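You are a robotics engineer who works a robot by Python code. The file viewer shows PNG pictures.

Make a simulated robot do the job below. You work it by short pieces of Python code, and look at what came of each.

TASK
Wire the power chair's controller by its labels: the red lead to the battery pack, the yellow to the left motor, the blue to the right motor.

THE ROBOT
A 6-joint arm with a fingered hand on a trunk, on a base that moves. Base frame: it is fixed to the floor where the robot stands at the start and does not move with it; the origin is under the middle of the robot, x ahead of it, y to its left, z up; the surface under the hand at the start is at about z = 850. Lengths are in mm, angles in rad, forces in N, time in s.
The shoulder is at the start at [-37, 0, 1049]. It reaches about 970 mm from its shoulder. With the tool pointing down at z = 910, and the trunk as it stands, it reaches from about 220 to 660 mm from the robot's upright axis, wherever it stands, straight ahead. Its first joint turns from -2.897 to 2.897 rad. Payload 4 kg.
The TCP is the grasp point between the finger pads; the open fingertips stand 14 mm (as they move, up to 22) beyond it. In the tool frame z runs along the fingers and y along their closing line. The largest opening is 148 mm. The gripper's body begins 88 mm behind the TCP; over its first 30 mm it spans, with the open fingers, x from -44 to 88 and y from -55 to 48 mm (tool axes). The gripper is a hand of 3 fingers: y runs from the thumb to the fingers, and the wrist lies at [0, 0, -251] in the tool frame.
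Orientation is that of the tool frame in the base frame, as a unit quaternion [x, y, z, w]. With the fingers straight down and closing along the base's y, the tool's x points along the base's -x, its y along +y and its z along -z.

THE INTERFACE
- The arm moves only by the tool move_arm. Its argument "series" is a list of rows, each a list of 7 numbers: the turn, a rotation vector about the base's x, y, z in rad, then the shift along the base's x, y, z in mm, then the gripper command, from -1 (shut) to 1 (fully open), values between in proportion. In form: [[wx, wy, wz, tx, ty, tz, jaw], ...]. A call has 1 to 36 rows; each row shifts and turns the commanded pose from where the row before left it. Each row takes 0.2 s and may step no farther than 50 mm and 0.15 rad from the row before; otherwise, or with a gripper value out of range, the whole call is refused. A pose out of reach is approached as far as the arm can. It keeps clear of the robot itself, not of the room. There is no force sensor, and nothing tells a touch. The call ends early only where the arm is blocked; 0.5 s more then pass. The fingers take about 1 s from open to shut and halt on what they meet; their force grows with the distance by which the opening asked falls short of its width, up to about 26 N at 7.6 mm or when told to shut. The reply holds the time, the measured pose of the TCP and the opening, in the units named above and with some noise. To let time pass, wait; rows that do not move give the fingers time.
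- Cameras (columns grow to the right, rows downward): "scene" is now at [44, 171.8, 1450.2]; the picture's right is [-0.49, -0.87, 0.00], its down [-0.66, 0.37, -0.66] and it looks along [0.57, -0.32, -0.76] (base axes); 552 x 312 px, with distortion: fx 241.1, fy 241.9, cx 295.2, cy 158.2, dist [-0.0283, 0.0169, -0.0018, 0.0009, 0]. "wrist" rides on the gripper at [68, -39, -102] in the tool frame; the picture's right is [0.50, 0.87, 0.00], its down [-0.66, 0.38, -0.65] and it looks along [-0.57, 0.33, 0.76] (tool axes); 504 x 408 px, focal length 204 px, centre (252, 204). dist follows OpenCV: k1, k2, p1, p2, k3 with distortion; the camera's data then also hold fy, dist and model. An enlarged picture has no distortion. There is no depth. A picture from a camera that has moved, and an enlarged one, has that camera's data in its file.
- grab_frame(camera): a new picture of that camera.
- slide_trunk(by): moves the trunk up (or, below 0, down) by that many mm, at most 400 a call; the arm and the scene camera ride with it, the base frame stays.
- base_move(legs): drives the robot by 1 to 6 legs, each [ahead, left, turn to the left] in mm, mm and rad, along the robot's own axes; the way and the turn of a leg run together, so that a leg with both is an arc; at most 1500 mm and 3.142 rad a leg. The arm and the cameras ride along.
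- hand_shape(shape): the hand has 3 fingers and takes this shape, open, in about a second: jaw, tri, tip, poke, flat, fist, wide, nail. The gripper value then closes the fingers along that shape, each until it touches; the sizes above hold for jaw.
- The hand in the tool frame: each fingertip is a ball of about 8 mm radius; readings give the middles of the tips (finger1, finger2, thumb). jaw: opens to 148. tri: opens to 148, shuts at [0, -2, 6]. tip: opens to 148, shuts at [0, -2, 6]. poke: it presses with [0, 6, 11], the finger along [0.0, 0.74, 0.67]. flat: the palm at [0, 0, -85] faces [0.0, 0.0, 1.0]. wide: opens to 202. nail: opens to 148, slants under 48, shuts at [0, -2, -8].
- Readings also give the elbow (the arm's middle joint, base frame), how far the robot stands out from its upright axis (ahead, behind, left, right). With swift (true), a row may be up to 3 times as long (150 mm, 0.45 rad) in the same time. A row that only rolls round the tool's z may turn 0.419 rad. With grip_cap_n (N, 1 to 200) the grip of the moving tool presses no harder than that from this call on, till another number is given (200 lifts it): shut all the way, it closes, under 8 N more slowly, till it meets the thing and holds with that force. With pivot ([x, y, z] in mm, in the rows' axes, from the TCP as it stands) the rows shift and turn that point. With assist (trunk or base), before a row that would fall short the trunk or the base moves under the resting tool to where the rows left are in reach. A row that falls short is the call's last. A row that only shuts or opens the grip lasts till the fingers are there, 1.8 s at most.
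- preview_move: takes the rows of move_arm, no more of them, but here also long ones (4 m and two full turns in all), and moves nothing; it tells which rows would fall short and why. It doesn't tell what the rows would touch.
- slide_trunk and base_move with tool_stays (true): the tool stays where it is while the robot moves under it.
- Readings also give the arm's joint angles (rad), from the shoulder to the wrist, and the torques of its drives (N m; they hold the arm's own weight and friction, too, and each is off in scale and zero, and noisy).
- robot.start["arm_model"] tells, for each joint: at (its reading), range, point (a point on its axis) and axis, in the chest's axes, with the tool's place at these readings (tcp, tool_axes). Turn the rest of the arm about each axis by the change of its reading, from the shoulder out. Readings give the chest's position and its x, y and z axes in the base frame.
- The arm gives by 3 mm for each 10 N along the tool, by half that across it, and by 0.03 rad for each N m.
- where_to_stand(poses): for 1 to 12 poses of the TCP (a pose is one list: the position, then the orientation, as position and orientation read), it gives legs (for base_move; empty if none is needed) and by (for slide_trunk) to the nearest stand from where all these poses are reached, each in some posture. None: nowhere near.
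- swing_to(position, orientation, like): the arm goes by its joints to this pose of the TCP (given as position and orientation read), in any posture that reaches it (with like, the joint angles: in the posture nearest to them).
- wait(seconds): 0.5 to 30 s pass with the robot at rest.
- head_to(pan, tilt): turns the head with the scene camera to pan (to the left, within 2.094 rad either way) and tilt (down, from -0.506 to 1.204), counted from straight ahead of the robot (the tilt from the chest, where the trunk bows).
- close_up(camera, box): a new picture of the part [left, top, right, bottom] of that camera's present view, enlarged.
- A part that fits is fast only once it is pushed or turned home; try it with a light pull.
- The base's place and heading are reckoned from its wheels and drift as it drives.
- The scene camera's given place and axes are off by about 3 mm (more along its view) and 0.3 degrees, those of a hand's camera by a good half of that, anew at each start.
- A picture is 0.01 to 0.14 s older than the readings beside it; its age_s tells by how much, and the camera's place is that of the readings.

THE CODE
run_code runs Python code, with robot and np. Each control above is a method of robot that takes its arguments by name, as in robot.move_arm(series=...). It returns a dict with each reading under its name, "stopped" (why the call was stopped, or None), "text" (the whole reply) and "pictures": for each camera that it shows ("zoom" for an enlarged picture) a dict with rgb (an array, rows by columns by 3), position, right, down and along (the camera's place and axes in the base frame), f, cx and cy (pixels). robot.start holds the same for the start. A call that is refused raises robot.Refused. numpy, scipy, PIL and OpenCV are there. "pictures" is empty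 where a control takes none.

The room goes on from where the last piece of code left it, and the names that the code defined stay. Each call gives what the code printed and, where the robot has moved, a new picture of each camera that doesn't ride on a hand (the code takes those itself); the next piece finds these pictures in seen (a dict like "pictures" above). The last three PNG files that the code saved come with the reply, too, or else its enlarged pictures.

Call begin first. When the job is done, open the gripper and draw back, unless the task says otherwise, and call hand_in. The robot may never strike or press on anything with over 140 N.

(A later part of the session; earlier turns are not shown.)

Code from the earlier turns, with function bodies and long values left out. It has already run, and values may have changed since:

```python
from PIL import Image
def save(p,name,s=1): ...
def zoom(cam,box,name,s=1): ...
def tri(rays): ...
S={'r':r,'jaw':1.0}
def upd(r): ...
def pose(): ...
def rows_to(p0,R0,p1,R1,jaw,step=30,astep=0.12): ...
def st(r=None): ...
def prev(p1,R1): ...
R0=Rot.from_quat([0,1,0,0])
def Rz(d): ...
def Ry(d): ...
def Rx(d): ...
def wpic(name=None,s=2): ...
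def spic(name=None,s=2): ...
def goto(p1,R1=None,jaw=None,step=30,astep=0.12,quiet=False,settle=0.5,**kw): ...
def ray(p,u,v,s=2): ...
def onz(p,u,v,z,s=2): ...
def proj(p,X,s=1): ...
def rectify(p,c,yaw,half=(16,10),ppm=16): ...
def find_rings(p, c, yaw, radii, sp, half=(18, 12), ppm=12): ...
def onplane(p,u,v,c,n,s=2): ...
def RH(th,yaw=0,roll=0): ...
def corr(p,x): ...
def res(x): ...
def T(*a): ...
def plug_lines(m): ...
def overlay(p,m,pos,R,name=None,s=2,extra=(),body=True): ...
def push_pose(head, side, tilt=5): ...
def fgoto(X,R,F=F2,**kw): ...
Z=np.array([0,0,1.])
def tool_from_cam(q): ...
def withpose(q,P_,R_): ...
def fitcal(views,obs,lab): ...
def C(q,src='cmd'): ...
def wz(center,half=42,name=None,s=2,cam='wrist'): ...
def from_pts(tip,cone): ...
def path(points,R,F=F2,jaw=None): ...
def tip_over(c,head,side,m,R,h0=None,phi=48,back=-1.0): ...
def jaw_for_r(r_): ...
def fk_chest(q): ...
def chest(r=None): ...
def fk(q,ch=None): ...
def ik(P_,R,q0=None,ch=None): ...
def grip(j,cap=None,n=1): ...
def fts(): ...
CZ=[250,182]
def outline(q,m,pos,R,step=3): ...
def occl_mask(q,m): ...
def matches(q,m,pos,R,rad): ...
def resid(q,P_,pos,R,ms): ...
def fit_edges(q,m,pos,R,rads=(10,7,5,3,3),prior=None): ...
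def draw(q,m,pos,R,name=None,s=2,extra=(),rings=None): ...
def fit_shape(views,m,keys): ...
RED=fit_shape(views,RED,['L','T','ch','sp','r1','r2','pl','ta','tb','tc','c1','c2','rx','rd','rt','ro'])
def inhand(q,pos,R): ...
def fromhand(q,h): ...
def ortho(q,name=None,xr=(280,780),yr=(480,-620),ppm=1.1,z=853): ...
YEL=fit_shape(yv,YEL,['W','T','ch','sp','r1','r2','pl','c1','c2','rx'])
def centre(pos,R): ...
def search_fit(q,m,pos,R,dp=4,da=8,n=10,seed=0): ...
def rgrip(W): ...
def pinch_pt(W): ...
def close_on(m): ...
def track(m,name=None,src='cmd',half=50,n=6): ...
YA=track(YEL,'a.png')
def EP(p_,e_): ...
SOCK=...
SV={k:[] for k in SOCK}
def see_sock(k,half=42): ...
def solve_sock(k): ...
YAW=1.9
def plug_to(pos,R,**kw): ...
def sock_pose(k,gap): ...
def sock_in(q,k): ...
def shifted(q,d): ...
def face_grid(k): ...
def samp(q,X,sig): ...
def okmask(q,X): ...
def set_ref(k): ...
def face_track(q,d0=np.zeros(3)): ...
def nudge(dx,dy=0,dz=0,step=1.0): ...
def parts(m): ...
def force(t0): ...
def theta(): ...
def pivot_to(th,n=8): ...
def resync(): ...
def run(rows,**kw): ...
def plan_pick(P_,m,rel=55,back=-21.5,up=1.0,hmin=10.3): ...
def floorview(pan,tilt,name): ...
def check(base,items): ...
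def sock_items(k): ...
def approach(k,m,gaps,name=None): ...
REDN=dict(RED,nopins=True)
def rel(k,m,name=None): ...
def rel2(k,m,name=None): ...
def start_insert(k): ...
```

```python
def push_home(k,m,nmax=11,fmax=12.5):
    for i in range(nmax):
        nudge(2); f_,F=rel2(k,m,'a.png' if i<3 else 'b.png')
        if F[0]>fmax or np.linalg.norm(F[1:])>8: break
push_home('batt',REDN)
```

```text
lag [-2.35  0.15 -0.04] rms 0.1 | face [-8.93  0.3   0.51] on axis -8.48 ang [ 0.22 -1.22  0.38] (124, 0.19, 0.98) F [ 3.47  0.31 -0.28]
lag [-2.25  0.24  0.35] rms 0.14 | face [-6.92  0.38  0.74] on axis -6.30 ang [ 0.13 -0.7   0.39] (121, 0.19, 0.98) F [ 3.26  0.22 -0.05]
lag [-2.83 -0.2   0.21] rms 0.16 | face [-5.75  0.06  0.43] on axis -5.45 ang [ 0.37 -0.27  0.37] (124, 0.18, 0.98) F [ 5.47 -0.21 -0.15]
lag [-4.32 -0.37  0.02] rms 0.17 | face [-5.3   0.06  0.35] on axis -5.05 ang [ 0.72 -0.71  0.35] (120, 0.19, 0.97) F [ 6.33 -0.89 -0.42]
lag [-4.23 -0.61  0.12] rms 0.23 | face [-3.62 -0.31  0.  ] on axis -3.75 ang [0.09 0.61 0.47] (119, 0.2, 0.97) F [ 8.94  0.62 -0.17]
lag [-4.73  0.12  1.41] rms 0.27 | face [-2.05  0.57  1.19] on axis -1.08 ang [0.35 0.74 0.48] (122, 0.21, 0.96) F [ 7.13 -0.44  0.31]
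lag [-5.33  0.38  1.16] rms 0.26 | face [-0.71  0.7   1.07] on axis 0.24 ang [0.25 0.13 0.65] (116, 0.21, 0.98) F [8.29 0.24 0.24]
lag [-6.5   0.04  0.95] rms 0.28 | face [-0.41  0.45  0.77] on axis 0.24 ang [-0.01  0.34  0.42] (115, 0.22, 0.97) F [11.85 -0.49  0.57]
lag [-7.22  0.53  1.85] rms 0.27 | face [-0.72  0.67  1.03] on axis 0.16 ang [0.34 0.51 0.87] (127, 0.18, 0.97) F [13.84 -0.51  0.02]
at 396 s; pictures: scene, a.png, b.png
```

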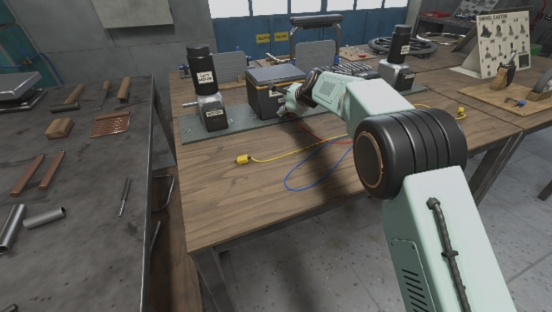

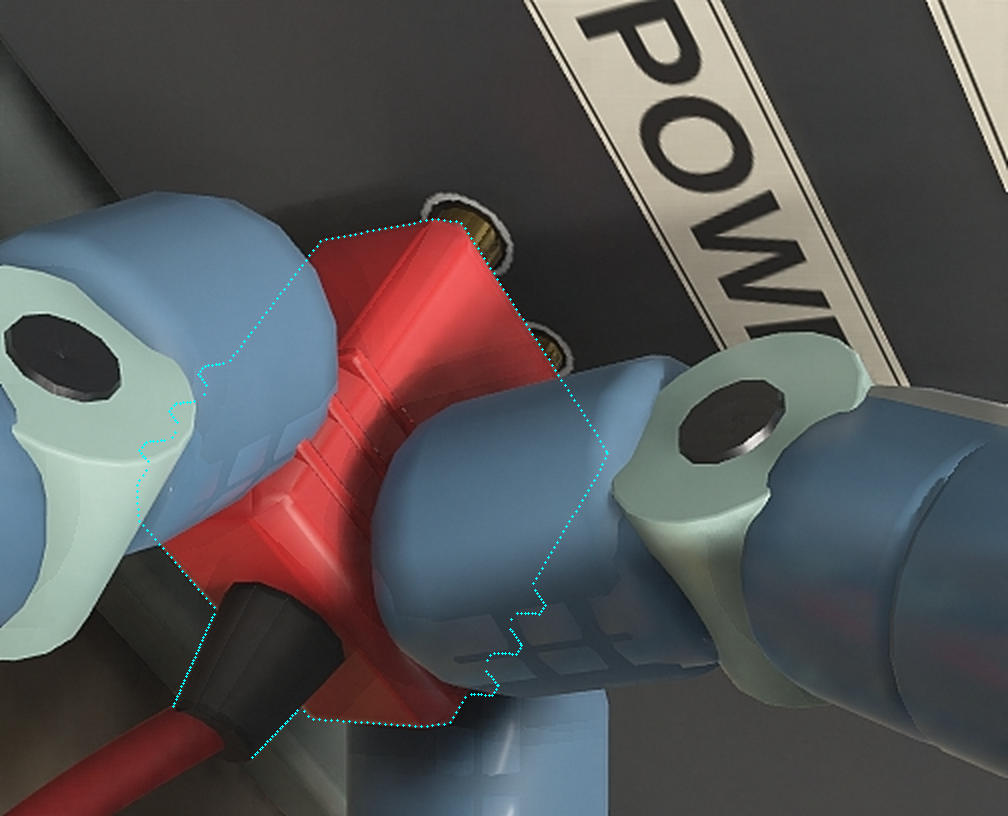

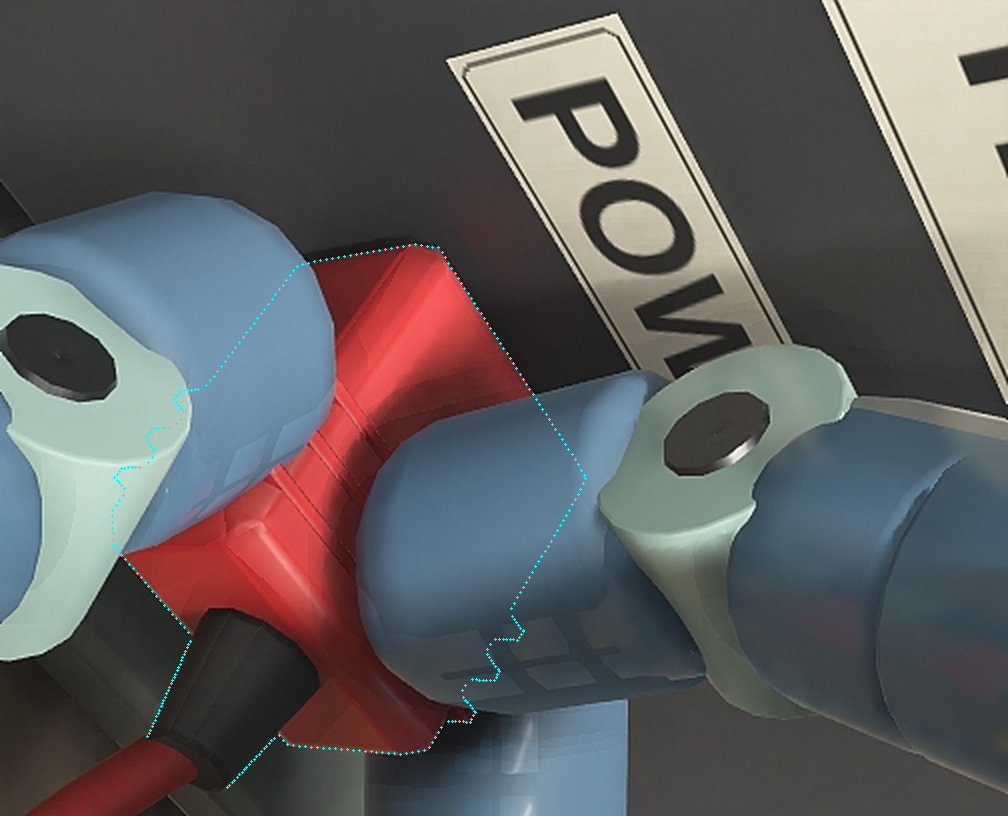

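```python
def pull_test(k,m,name='a.png'):
    for i in range(10):
        F=force(S['t0']); nudge(-2.5 if F[0]>5 else -1.2); F=force(S['t0'])
        if F[0]<-2: break
    print('pull:',end=' '); rel2(k,m,name)
    for i in range(10):
        nudge(1.8); F=force(S['t0'])
        if F[0]>9.5: break
    print('press:',end=' '); rel2(k,m)
    for i in range(8):
        nudge(-1.8); F=force(S['t0'])
        if F[0]<2.2: break
    print('rest:',end=' '); rel2(k,m)
def let_go(m):
    j=jaw_for_r(rgrip(m['W'])+5.5); S['jaw']=j; b=Rz(YAW).apply([-3,0,0.6])
    rows=[[0,0,0,0,0,0.1,j]]*2+[[0,0,0,*map(float,b),j]]*4
    run(rows); S['cp']=S['cp']+4*b+[0,0,0.2]; upd(robot.wait(seconds=0.5)); fts()
    wz((256,178),56,'b.png')
    goto(S['cp']+Rz(YAW).apply([-20,0,35]),step=5)
pull_test('batt',REDN); let_go(RED)
```

```text
pull: lag [0.16 0.34 0.72] rms 0.26 | face [-0.35  0.37  0.63] on axis 0.19 ang [ 0.63 -0.17  0.3 ] (118, 0.12, 0.98) F [-2.18 -3.23 -1.68]
press: lag [-7.54  0.28  2.09] rms 0.28 | face [-0.93  0.73  1.25] on axis 0.10 ang [0.25 0.31 0.68] (128, 0.21, 0.98) F [11.59 -2.18 -1.21]
rest: lag [-0.89  0.09  1.04] rms 0.28 | face [-0.28  0.34  0.63] on axis 0.23 ang [0.3  0.01 0.32] (118, 0.12, 0.97) F [ 0.05 -2.04 -1.64]
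w 35.2 r [25.88 25.27 25.4 ] z [4.6 6.2 6.3]
at [641.4 104.4 955.5] err [ 0.15 -2.33  1.37] [0.25 0.3  0.09] j [0.201, 0.401, 0.0, 1.173, 0.654, 0.377, 0.347] w 35.2
at 417 s; pictures: scene, a.png, b.png
```

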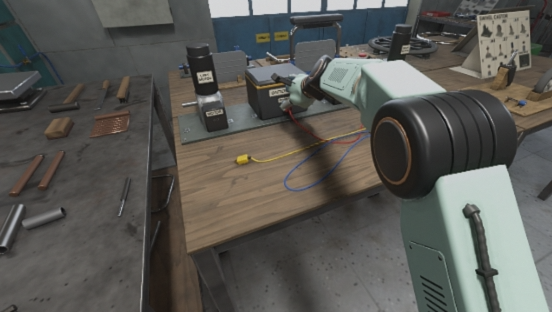

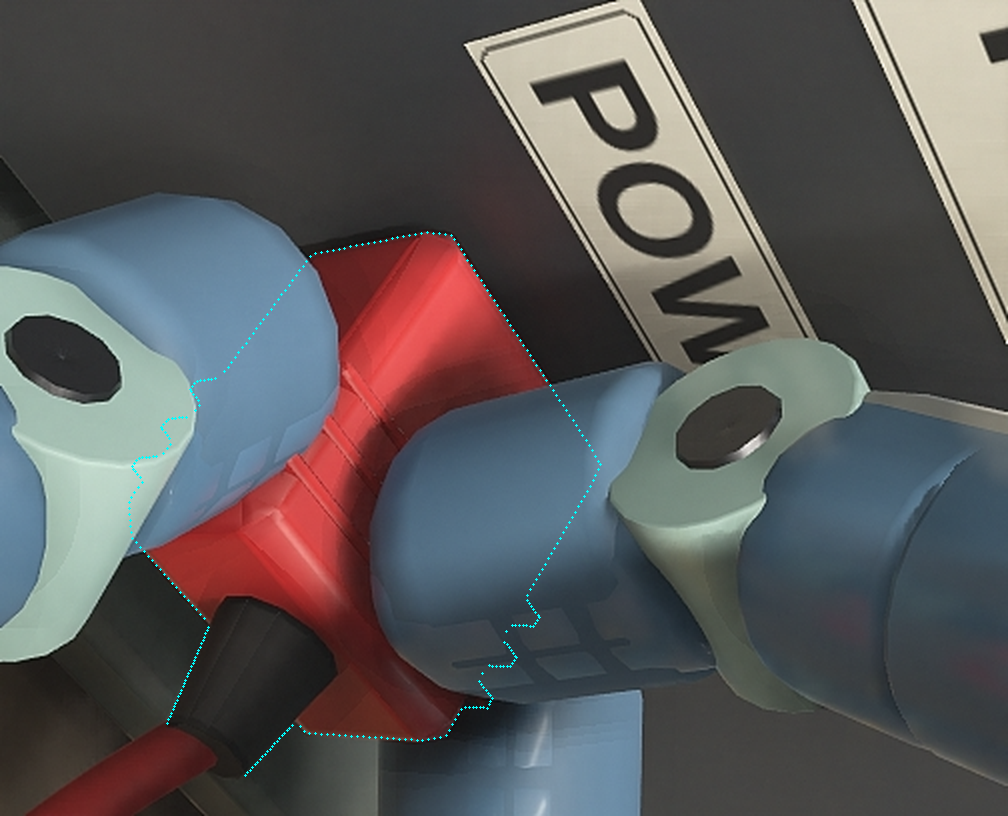

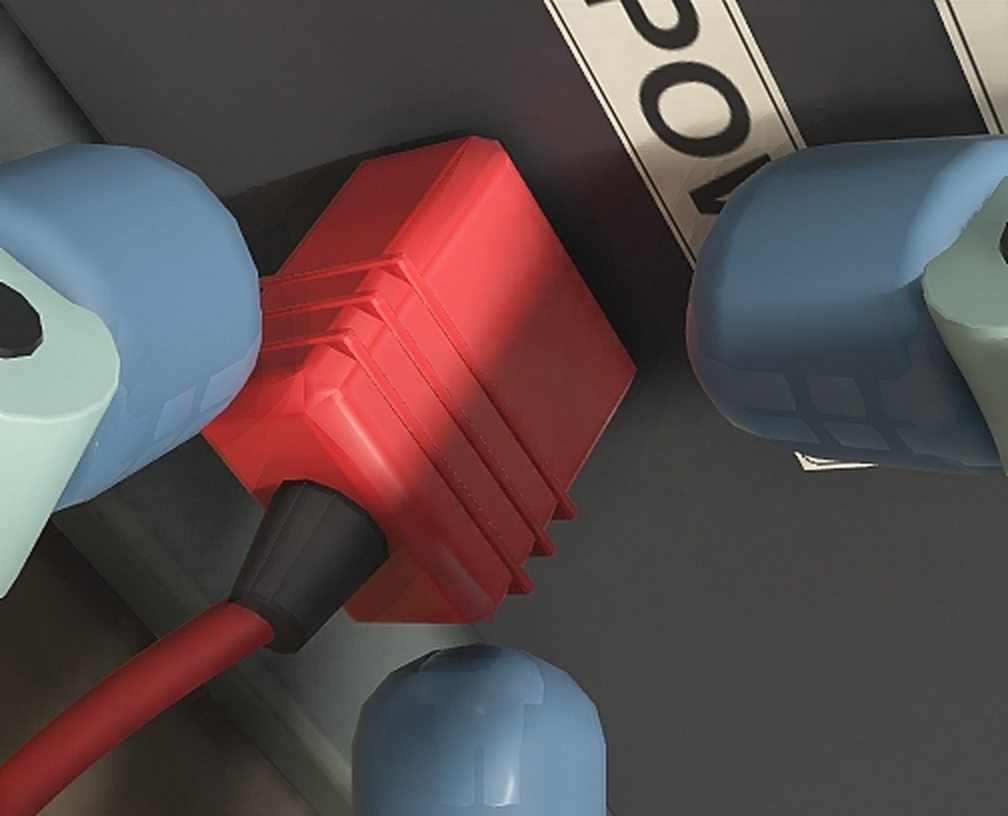

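```python
goto([570,200,990],RH(45,10),jaw=1)
upd(robot.head_to(pan=-0.3,tilt=0.65))
SV['mL']=[]; ims=[]
for P_,R_ in [([580,320,960],RH(50,2)),([570,360,980],Ry(-35)*Rz(-70)*R0)]:
    goto(P_,R_); ims.append(see_sock('mL'))
Image.fromarray(np.hstack(ims)).save('a.png'); solve_sock('mL'); wpic('b.png')
goto([490,290,950],RH(41,71))
p=wz(YA[0]+[-3,-10,0],50); q=C(p); YA=search_fit(q,YEL,*YA); draw(q,YEL,*YA,'c.png');
```

```text
at [570.2 198.1 991.9] err [ 0.2 -1.9  1.9] [-0.01 -0.06 -0.39] j [0.07, 0.253, 0.0, 1.176, 0.271, 0.712, 0.688] w 147.5
at [579.9 319.2 960.7] err [-0.1 -0.8  0.7] [0.17 0.31 0.08] j [-0.232, 0.278, 0.0, 1.274, -0.379, 0.515, 1.464] w 147.5
mL [2.88 2.87] 0.83
at [571.9 358.4 981.7] err [ 1.9 -1.6  1.7] [ 0.11 -0.07  0.19] j [-0.307, 0.464, 0.0, 0.777, -0.262, 1.08, -0.016] w 147.5
mL [2.88 2.88] 0.81
mL [689.17 347.79 899.43] sp 10.41 yaw 1.81 dz 0.01 [0.42 0.42]
at [490.9 288.7 950.6] err [ 0.9 -1.3  0.6] [-0.14  0.02 -0.01] j [0.131, 0.405, 0.0, 1.004, 0.744, 1.374, -0.421] w 147.5
fit [505.11 322.6  858.14] [71.94 15.67  0.48] (307, 0.12, 1.0)
at 427 s; pictures: scene, a.png, b.png, c.png
```

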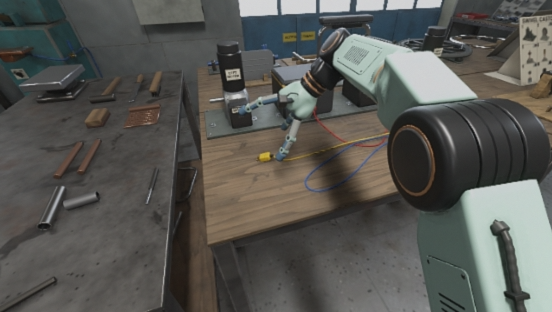

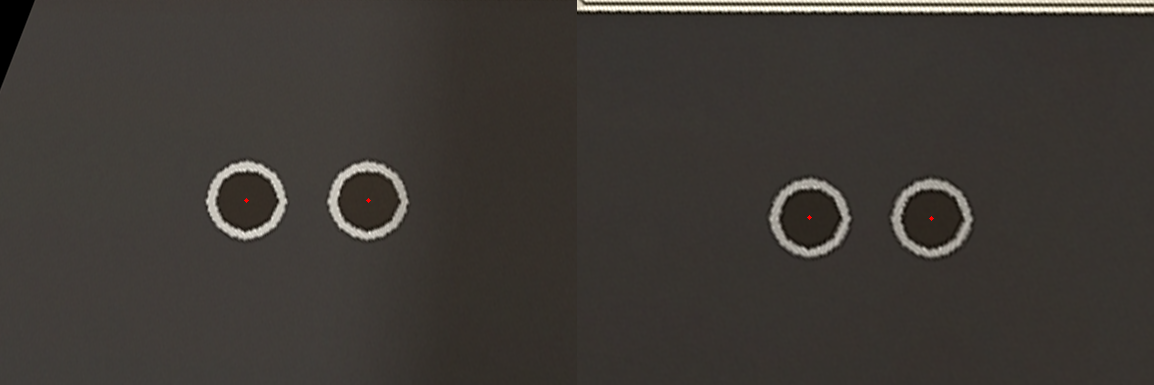

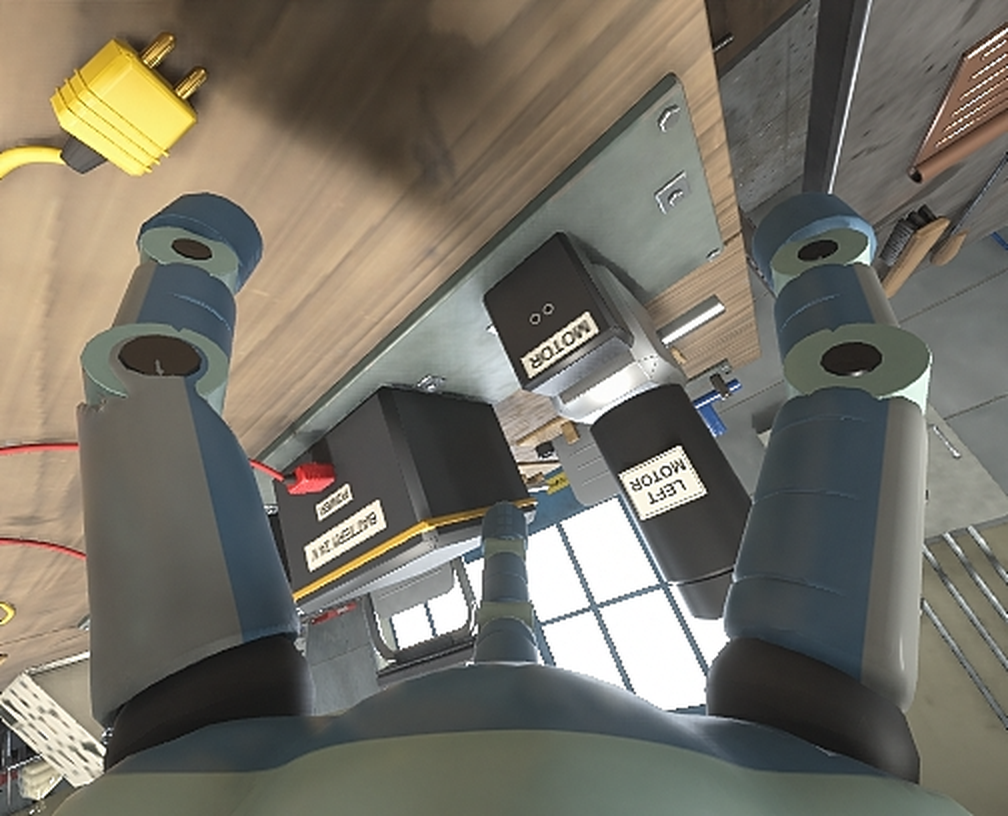

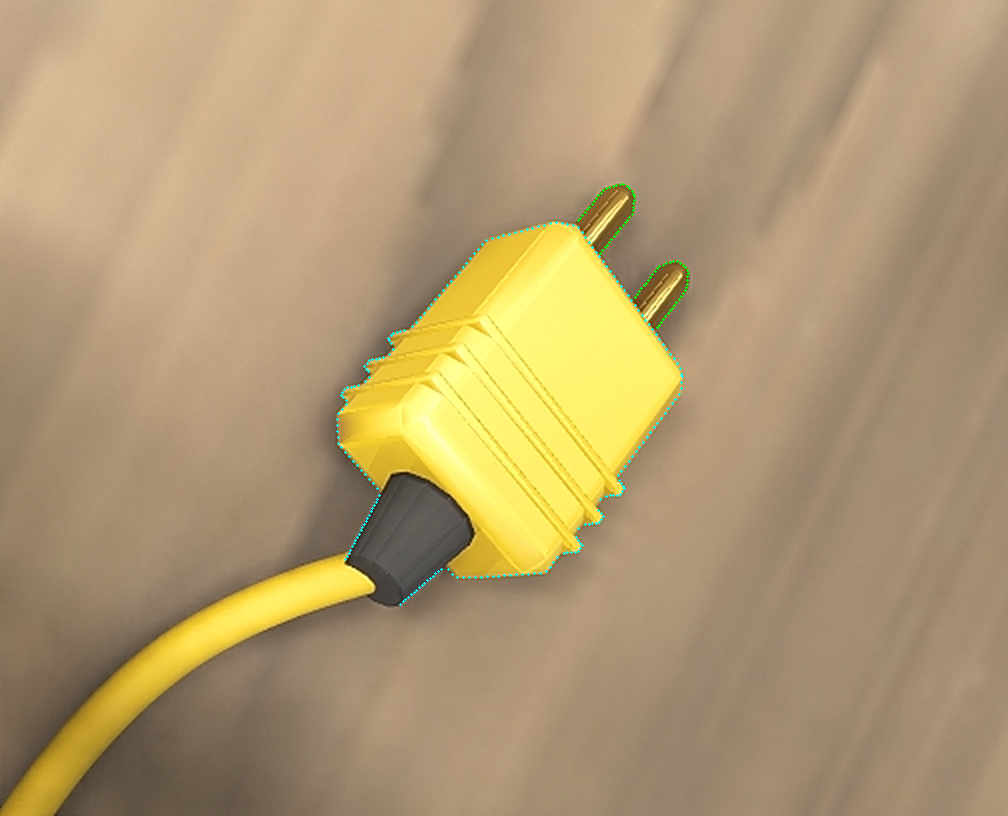

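```python
SOCK['mL']['c']=np.array([683,349.5,904.5])
for q,o in SV['mL']: c,c2,sc=sock_in(q,'mL')
SOCK['mL']['c']=c2
G,Rg,PP,jo=plan_pick(YA,YEL,rel=54); grip(jo)
fgoto(G+Z*12,Rg,PP,step=10)
p=wz(CZ,55); q=C(p); YA=search_fit(q,YEL,*YA)
G,Rg,PP,jo=plan_pick(YA,YEL,rel=54,up=0.5); print(G)
fgoto(G,Rg,PP,step=3)
close_on(YEL)
q=C(wz(CZ,50)); S['hh']=inhand(q,*YA)
track(YEL,'a.png')
goto(S['cp']+Z*45,step=5)
grip(jaw_for_r(rgrip(YEL['W'])-3.4),22)
track(YEL,'b.png');
```

```text
rings sc 0.86 r [2.85 2.85] plane [683.03 348.73 905.08] sp 10.06 dz 0.03 byscale [682.08 348.94 905.98]
  rings sc 0.84 r [2.86 2.87] plane [682.99 349.92 903.13] sp 10.1 dz 0.03 byscale [680.74 350.53 904.43]
w 36.7 r [26.2  26.63 27.5 ] z [5.9 5.5 5.8] [490.9, 288.7, 950.7]
at [501.1 306.5 889.2] err [ 1.17 -0.2   2.35] [-0.13 -0.04 -0.19] j [0.08, 0.456, 0.0, 1.068, 0.702, 1.267, -0.459] w 36.7
fit [505.56 322.73 856.42] [71.94 15.63  0.43] (327, 0.18, 1.0)
[499.19 303.17 862.69]
at [502.5 305.9 873.4] err [ 2.17 -0.78  0.77] [-0.17 -0.02 -0.2 ] j [0.08, 0.466, 0.0, 1.096, 0.709, 1.239, -0.483] w 36.7
w 25.3 r [12.81 19.92 18.6 ] z [2.8 4.9 5.3] [502.5, 305.9, 873.3]
w 21.2 r [ 7.26 19.21 18.4 ] z [-0.5  4.4  5.7] [502.5, 305.8, 873.4]
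fit [505.8  324.11 857.16] [74.01 19.81 -1.34] (260, 0.25, 0.97)
  pinch in plug [-22.46  -0.38  -1.24] r [ 7.26 19.21 18.4 ]
at [501.6 305.2 917.9] err [ 1.27 -1.48  0.27] [-0.1   0.06 -0.17] j [0.082, 0.452, 0.0, 0.988, 0.688, 1.332, -0.405] w 22.0
w 22.1 r [ 5.26 18.75 18.4 ] z [0.  5.2 5.7] [501.6, 305.2, 917.9]
fit [505.55 322.89 900.81] [72.86 22.68  0.7 ] (261, 0.23, 0.97)
  pinch in plug [-22.08   0.23  -2.06] r [ 5.26 18.75 18.4 ]
at 441 s; pictures: scene, a.png, b.png
```

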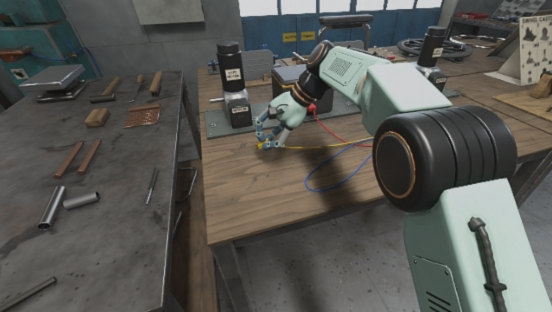

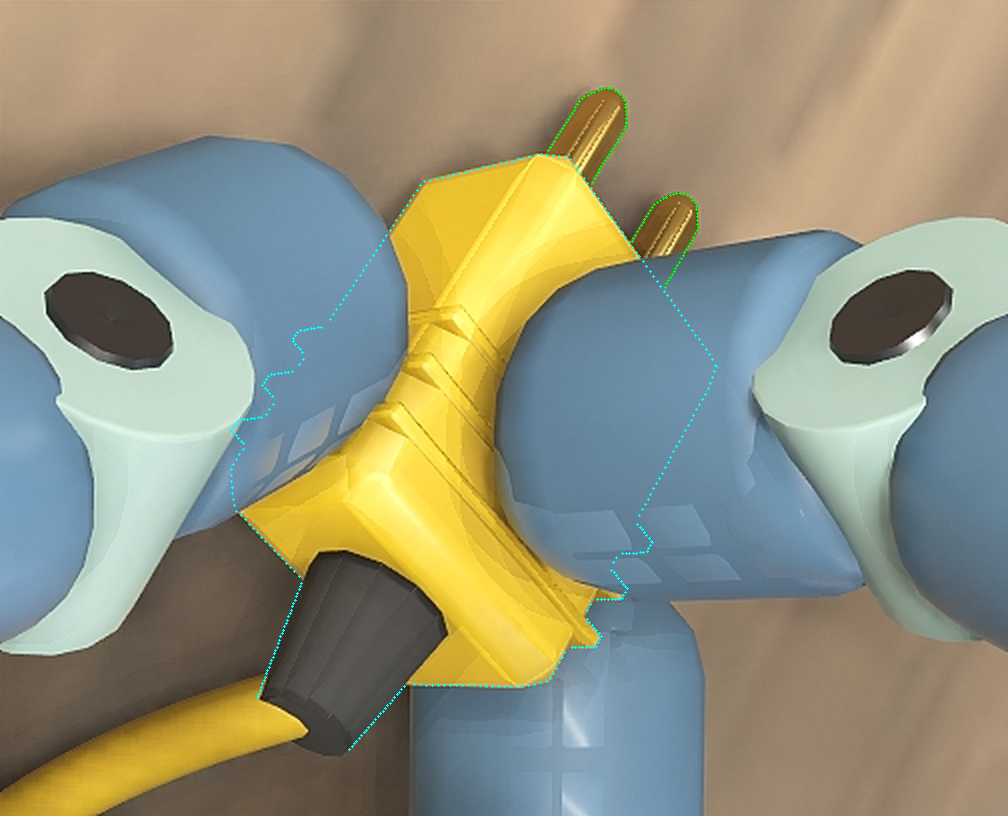

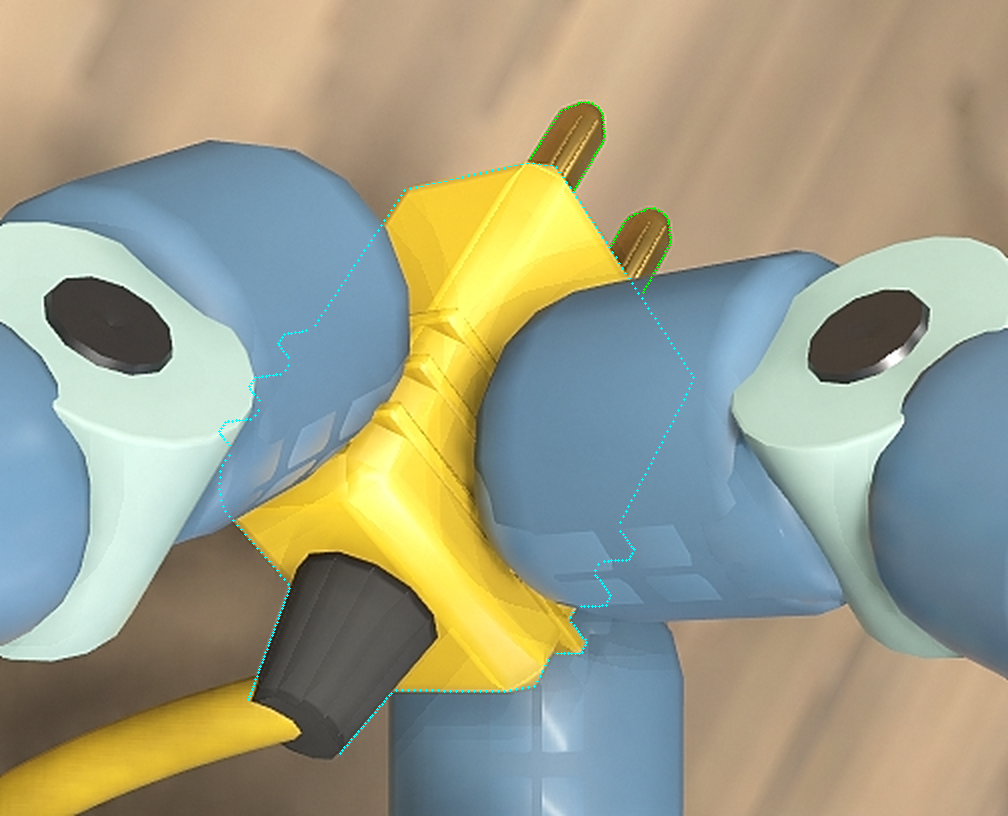

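```python
P_,R_=sock_pose('mL',45)
plug_to([580,345,905],Rz(10)*Ry(20),step=8,astep=0.06)
plug_to(P_,R_*Ry(16),step=6,astep=0.04)
track(YEL)
approach('mL',YEL,[35],'a.png') and approach('mL',YEL,[20,10],'b.png') and approach('mL',YEL,[5.5],'c.png')
```

```text
at [564.1 342.3 923.2] err [1.68 0.07 2.2 ] [0.06 0.16 0.05] j [-0.234, 0.323, 0.0, 1.23, -0.159, 0.641, 1.185] w 21.9
at [606.1 350.1 921.6] err [1.21 1.77 2.45] [ 0.19 -0.41  0.1 ] j [-0.274, 0.433, 0.0, 1.087, -0.391, 0.637, 1.494] w 22.3
fit [623.48 348.38 903.87] [ 1.68 17.42  0.28] (246, 0.26, 0.96)
  pinch in plug [-22.1   -0.32  -0.71] r [ 5.22 18.54 16.9 ]
at [613.7 349.4 916.3] err [2.24 0.62 2.86] [ 0.26  0.04 -0.25] j [-0.283, 0.365, 0.0, 1.407, -1.428, 0.267, 2.525] w 22.3
fit [633.83 348.73 904.8 ] [ 1.55 -0.65  0.16] (208, 0.19, 0.96)
  rings sc 0.86 r [2.84 2.84] plane [680.82 348.06 903.59] sp 10.02 dz 0.05 byscale [680.46 348.22 903.82]
  tip rel socket [-34.76   2.07   1.23] ang [-0.35 -0.65  0.16]
at [627.6 346.8 914. ] err [ 1.39 -0.29  1.28] [ 0.34 -0.16 -0.38] j [-0.271, 0.403, 0.0, 1.333, -1.265, 0.264, 2.36] w 21.4
fit [648.47 347.09 903.38] [1.46 1.09 0.44] (211, 0.26, 0.97)
  rings sc 0.87 r [2.83 2.83] plane [680.45 348.8  904.3 ] sp 9.99 dz 0.04 byscale [680.62 348.72 904.18]
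  tip rel socket [-20.1   -0.7   -1.09] ang [-0.44  1.09  0.44]
at [638.3 347.8 916.2] err [ 2.11 -0.08  3.11] [ 0.22 -0.01  0.04] j [-0.265, 0.428, 0.0, 1.299, -1.276, 0.253, 2.356] w 21.5
fit [658.52 348.15 904.15] [2.02 0.06 0.23] (215, 0.25, 0.96)
  rings sc 0.87 r [2.84 2.83] plane [680.63 348.35 903.19] sp 10.02 dz 0.04 byscale [680.4  348.47 903.36]
  tip rel socket [-9.99  0.49  0.86] ang [0.12 0.06 0.23]
at [641.9 346.9 914. ] err [ 1.22 -0.75  1.81] [0.17 0.01 0.04] j [-0.264, 0.44, 0.0, 1.279, -1.25, 0.251, 2.328] w 21.7
fit [662.96 347.9  903.54] [ 1.95 -0.48  0.09] (211, 0.26, 0.96)
  rings sc 0.87 r [2.82 2.82] plane [680.51 348.66 903.89] sp 9.99 dz 0.05 byscale [680.59 348.61 903.83]
  tip rel socket [-5.6  -0.15 -0.22] ang [ 0.05 -0.48  0.09]
at 457 s; pictures: scene, a.png, b.png, c.png
```

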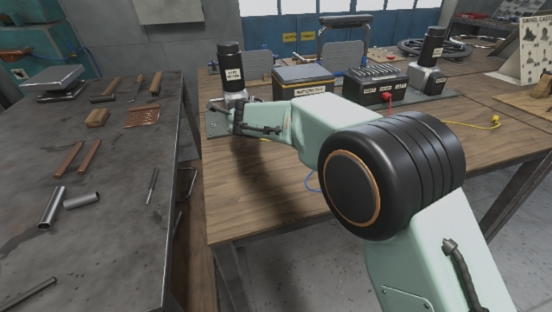

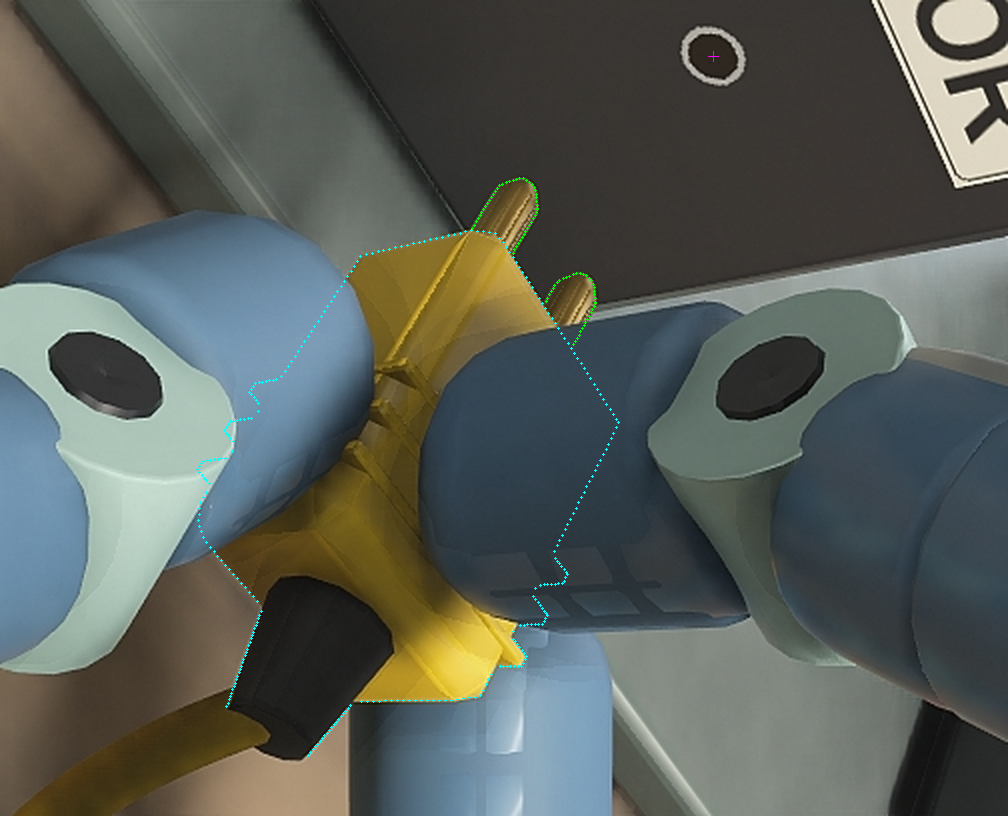

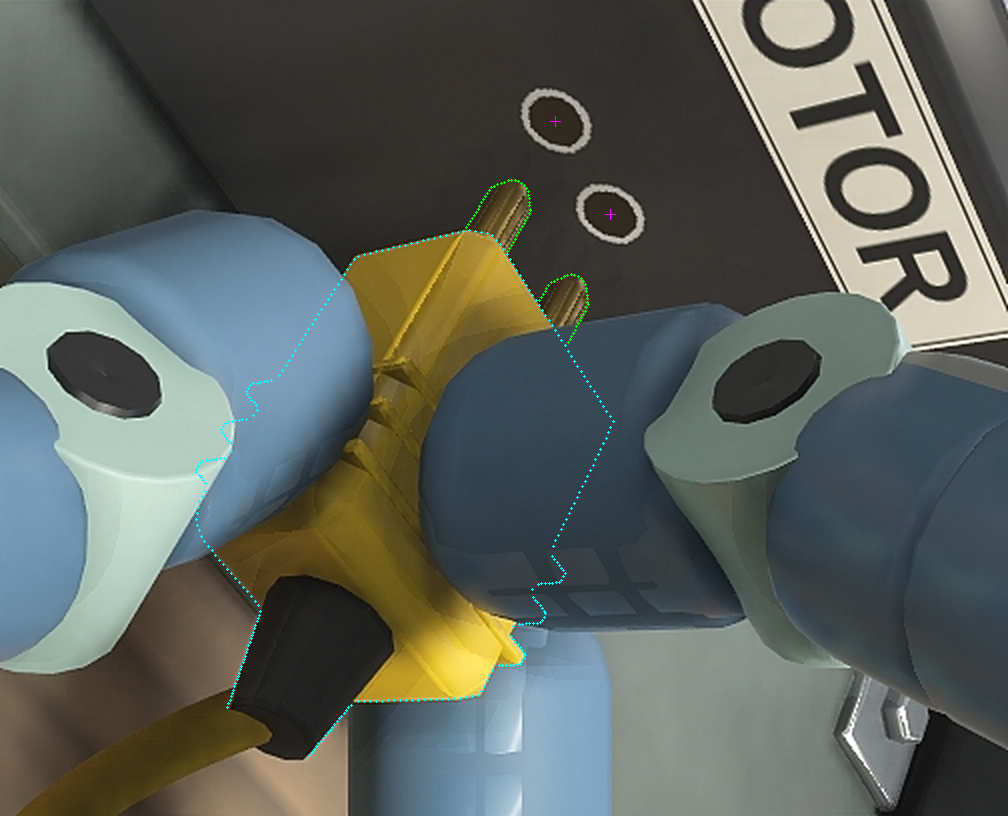

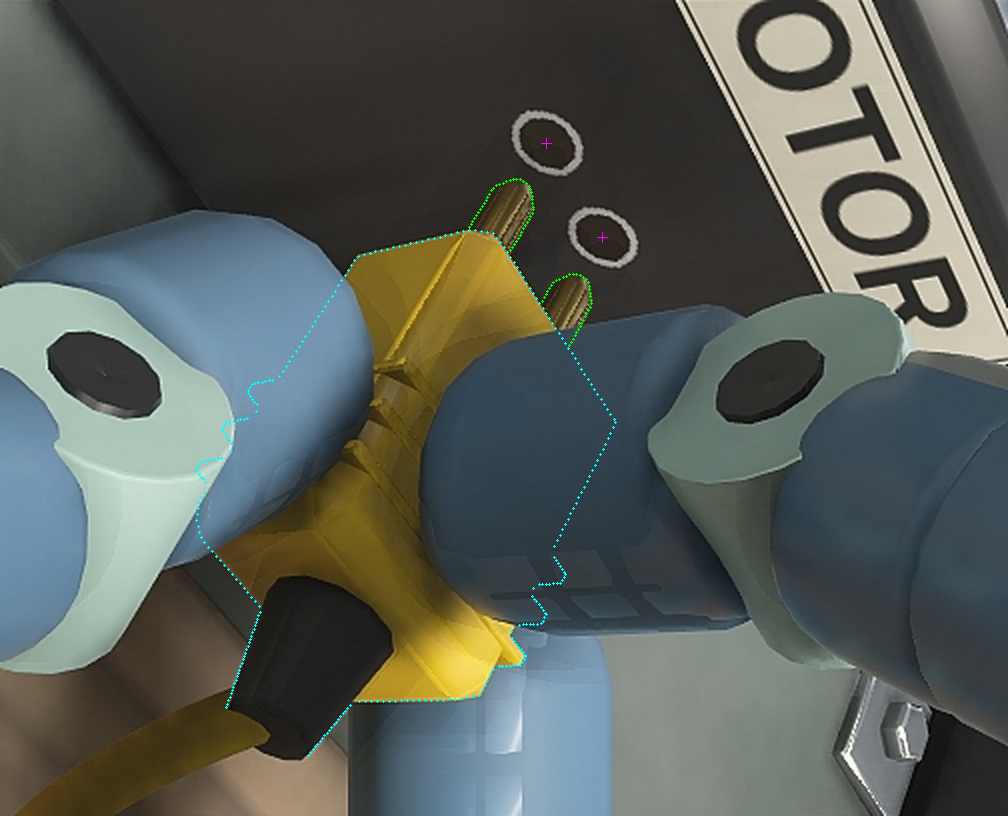

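```python
def face_grid(k):
    ey=Rz(YAW).apply([0,1,0]); a,b=np.meshgrid(np.arange(-24,24,0.2),np.arange(10,29,0.2))
    return SOCK[k]['c']+a.reshape(-1,1)*ey+b.reshape(-1,1)*Z
YELN=dict(YEL,nopins=True)
start_insert('mL'); rel2('mL',YEL,'a.png')
nudge(3); rel2('mL',YEL,'b.png')
nudge(2.5); rel2('mL',YELN,'c.png');
```

```text
ref pts 4265
lag [-0.32 -0.27 -0.13] rms 0.04 | face [-14.1   -0.26  -0.28] on axis -14.42 ang [ 0.19 -0.51  0.25] (212, 0.3, 0.91) F [0. 0. 0.]
lag [-0.01 -0.4   0.2 ] rms 0.06 | face [-10.55  -0.49   0.1 ] on axis -10.74 ang [ 0.73 -1.47 -0.08] (200, 0.4, 0.85) F [-0.21 -0.03  0.2 ]
lag [-1.68  0.19  0.66] rms 0.07 | face [-10.19   0.36   0.3 ] on axis -9.80 ang [0.2  0.28 0.77] (131, 0.22, 0.93) F [ 0.93 -0.32  0.27]
at 462 s; pictures: scene, a.png, b.png, c.png
```

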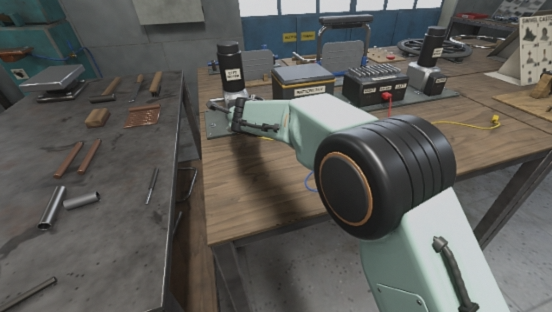

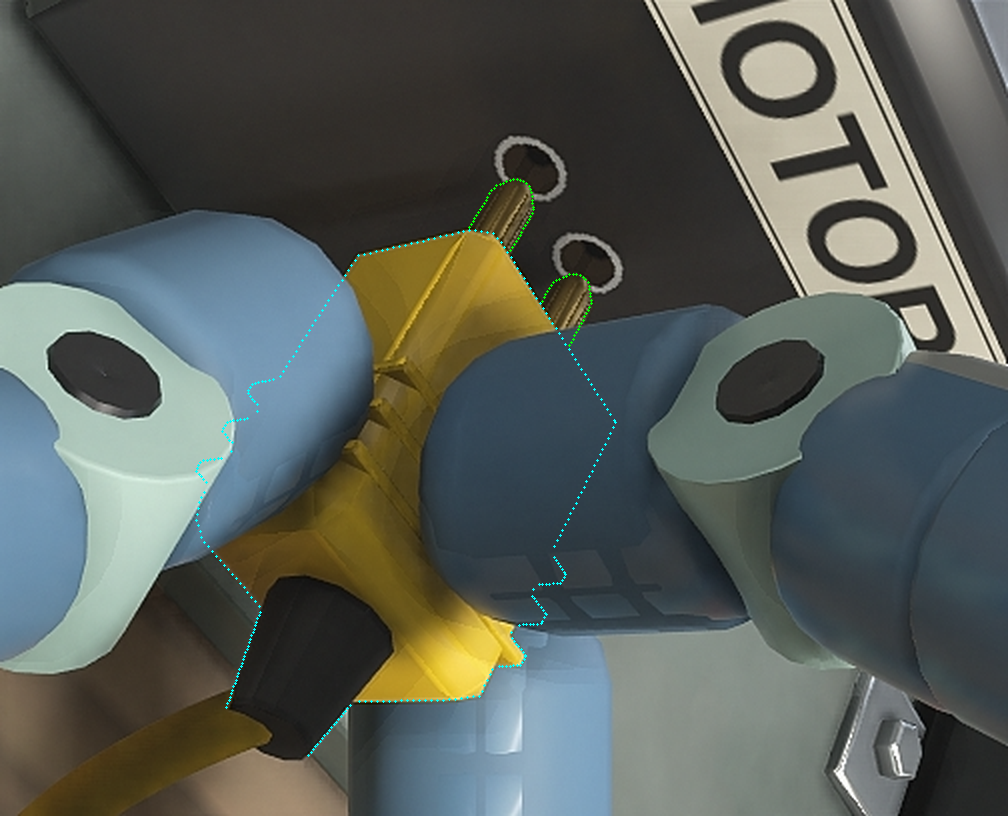

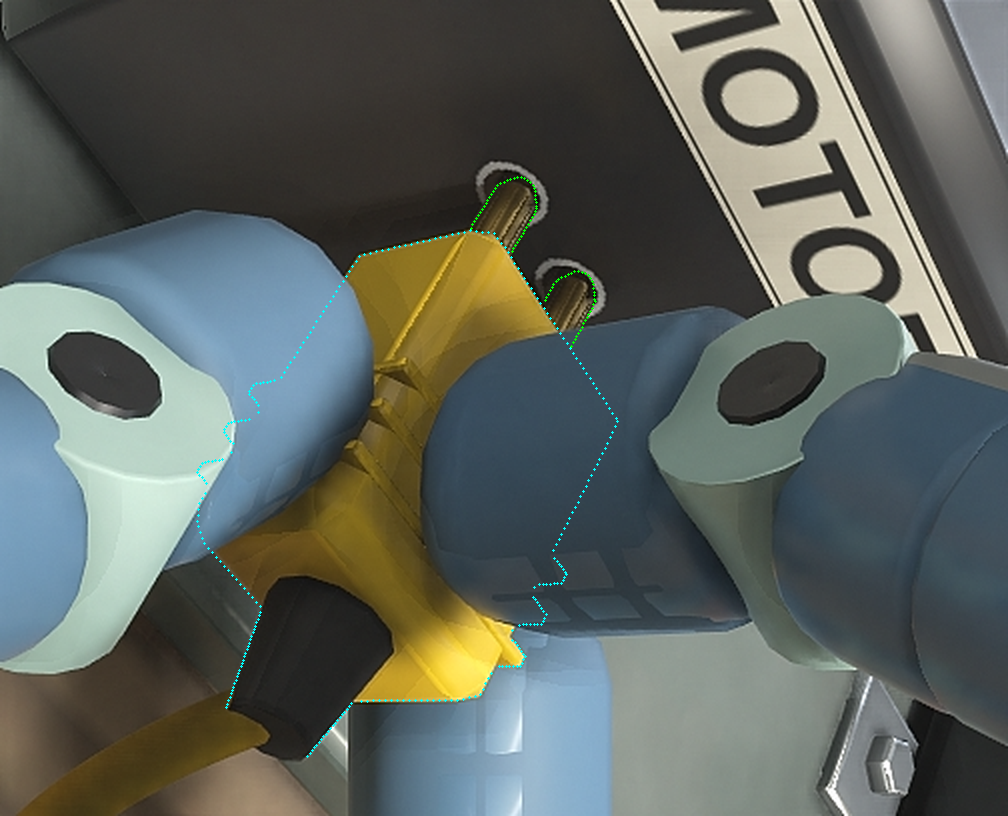

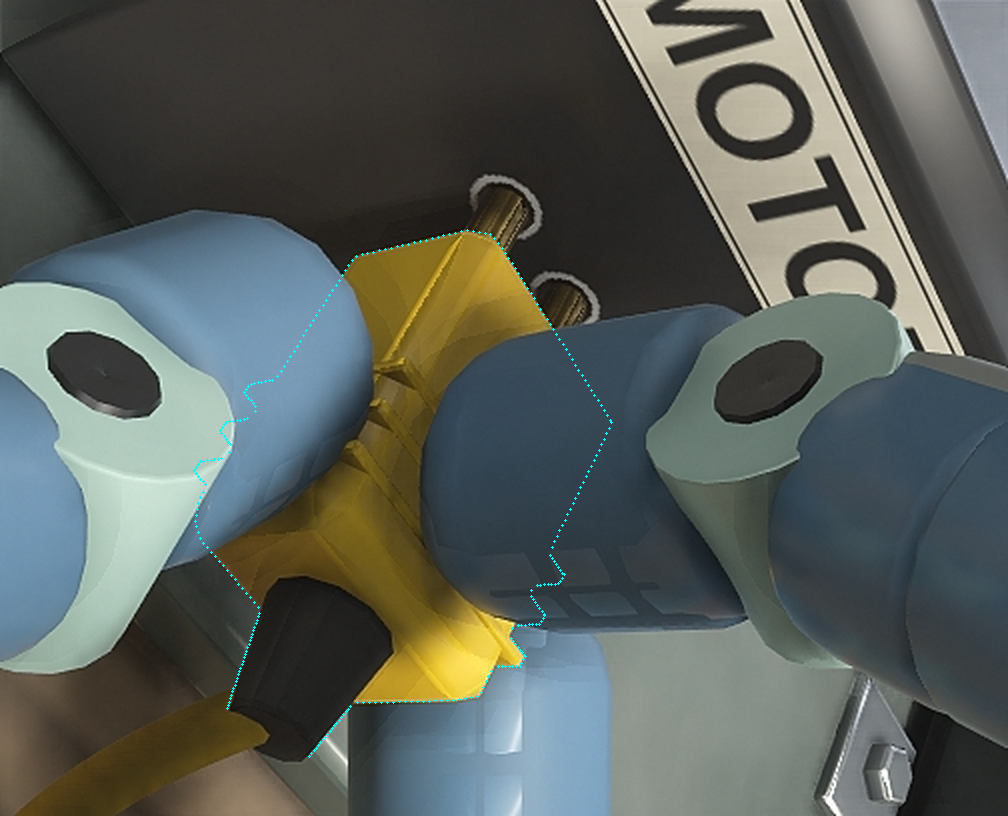

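```python
push_home('mL',YELN)
```

```text
lag [-2.23  0.16  1.08] rms 0.07 | face [-8.97  0.26  0.43] on axis -8.55 ang [-0.03  0.94  0.84] (135, 0.24, 0.96) F [ 2.77 -0.29  0.25]
lag [-2.35  0.26  0.95] rms 0.08 | face [-7.07  0.35  0.45] on axis -6.59 ang [-0.05  0.51  0.84] (132, 0.23, 0.95) F [ 3.03 -0.49  0.23]
lag [-3.07  0.1   0.76] rms 0.09 | face [-5.97  0.18  0.23] on axis -5.73 ang [-0.07  0.43  0.85] (133, 0.23, 0.95) F [ 4.88 -0.75  0.01]
lag [-4.74  0.18  2.03] rms 0.21 | face [-6.07  0.53  0.97] on axis -5.16 ang [0.11 1.99 0.88] (128, 0.2, 0.95) F [ 6.96 -1.13  0.59]
lag [-5.35  0.23  2.1 ] rms 0.17 | face [-5.07  0.66  0.94] on axis -4.12 ang [-0.44  1.86  0.91] (126, 0.19, 0.99) F [ 9.1  -1.06  0.67]
lag [-4.89  0.47  2.08] rms 0.24 | face [-2.47  0.97  1.15] on axis -1.22 ang [-0.44  1.04  0.78] (117, 0.17, 0.96) F [ 7.26 -1.35  0.76]
lag [-5.3   0.35  1.66] rms 0.29 | face [-0.99  0.83  0.9 ] on axis 0.02 ang [-0.31  0.53  0.95] (117, 0.16, 0.96) F [ 8.65 -0.69  0.82]
lag [-6.53 -0.03  1.29] rms 0.25 | face [-0.43  0.47  0.5 ] on axis 0.13 ang [-0.23  0.58  0.91] (114, 0.15, 0.93) F [10.17 -0.51  0.83]
lag [-5.46 -0.28  1.08] rms 0.24 | face [-4.91 10.25 14.12] on axis 10.86 ang [ 24.16 -28.48 -17.89] (78, 0.18, 0.85) F [13.28 -3.68  0.17]
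at 475 s; pictures: scene, a.png, b.png
```

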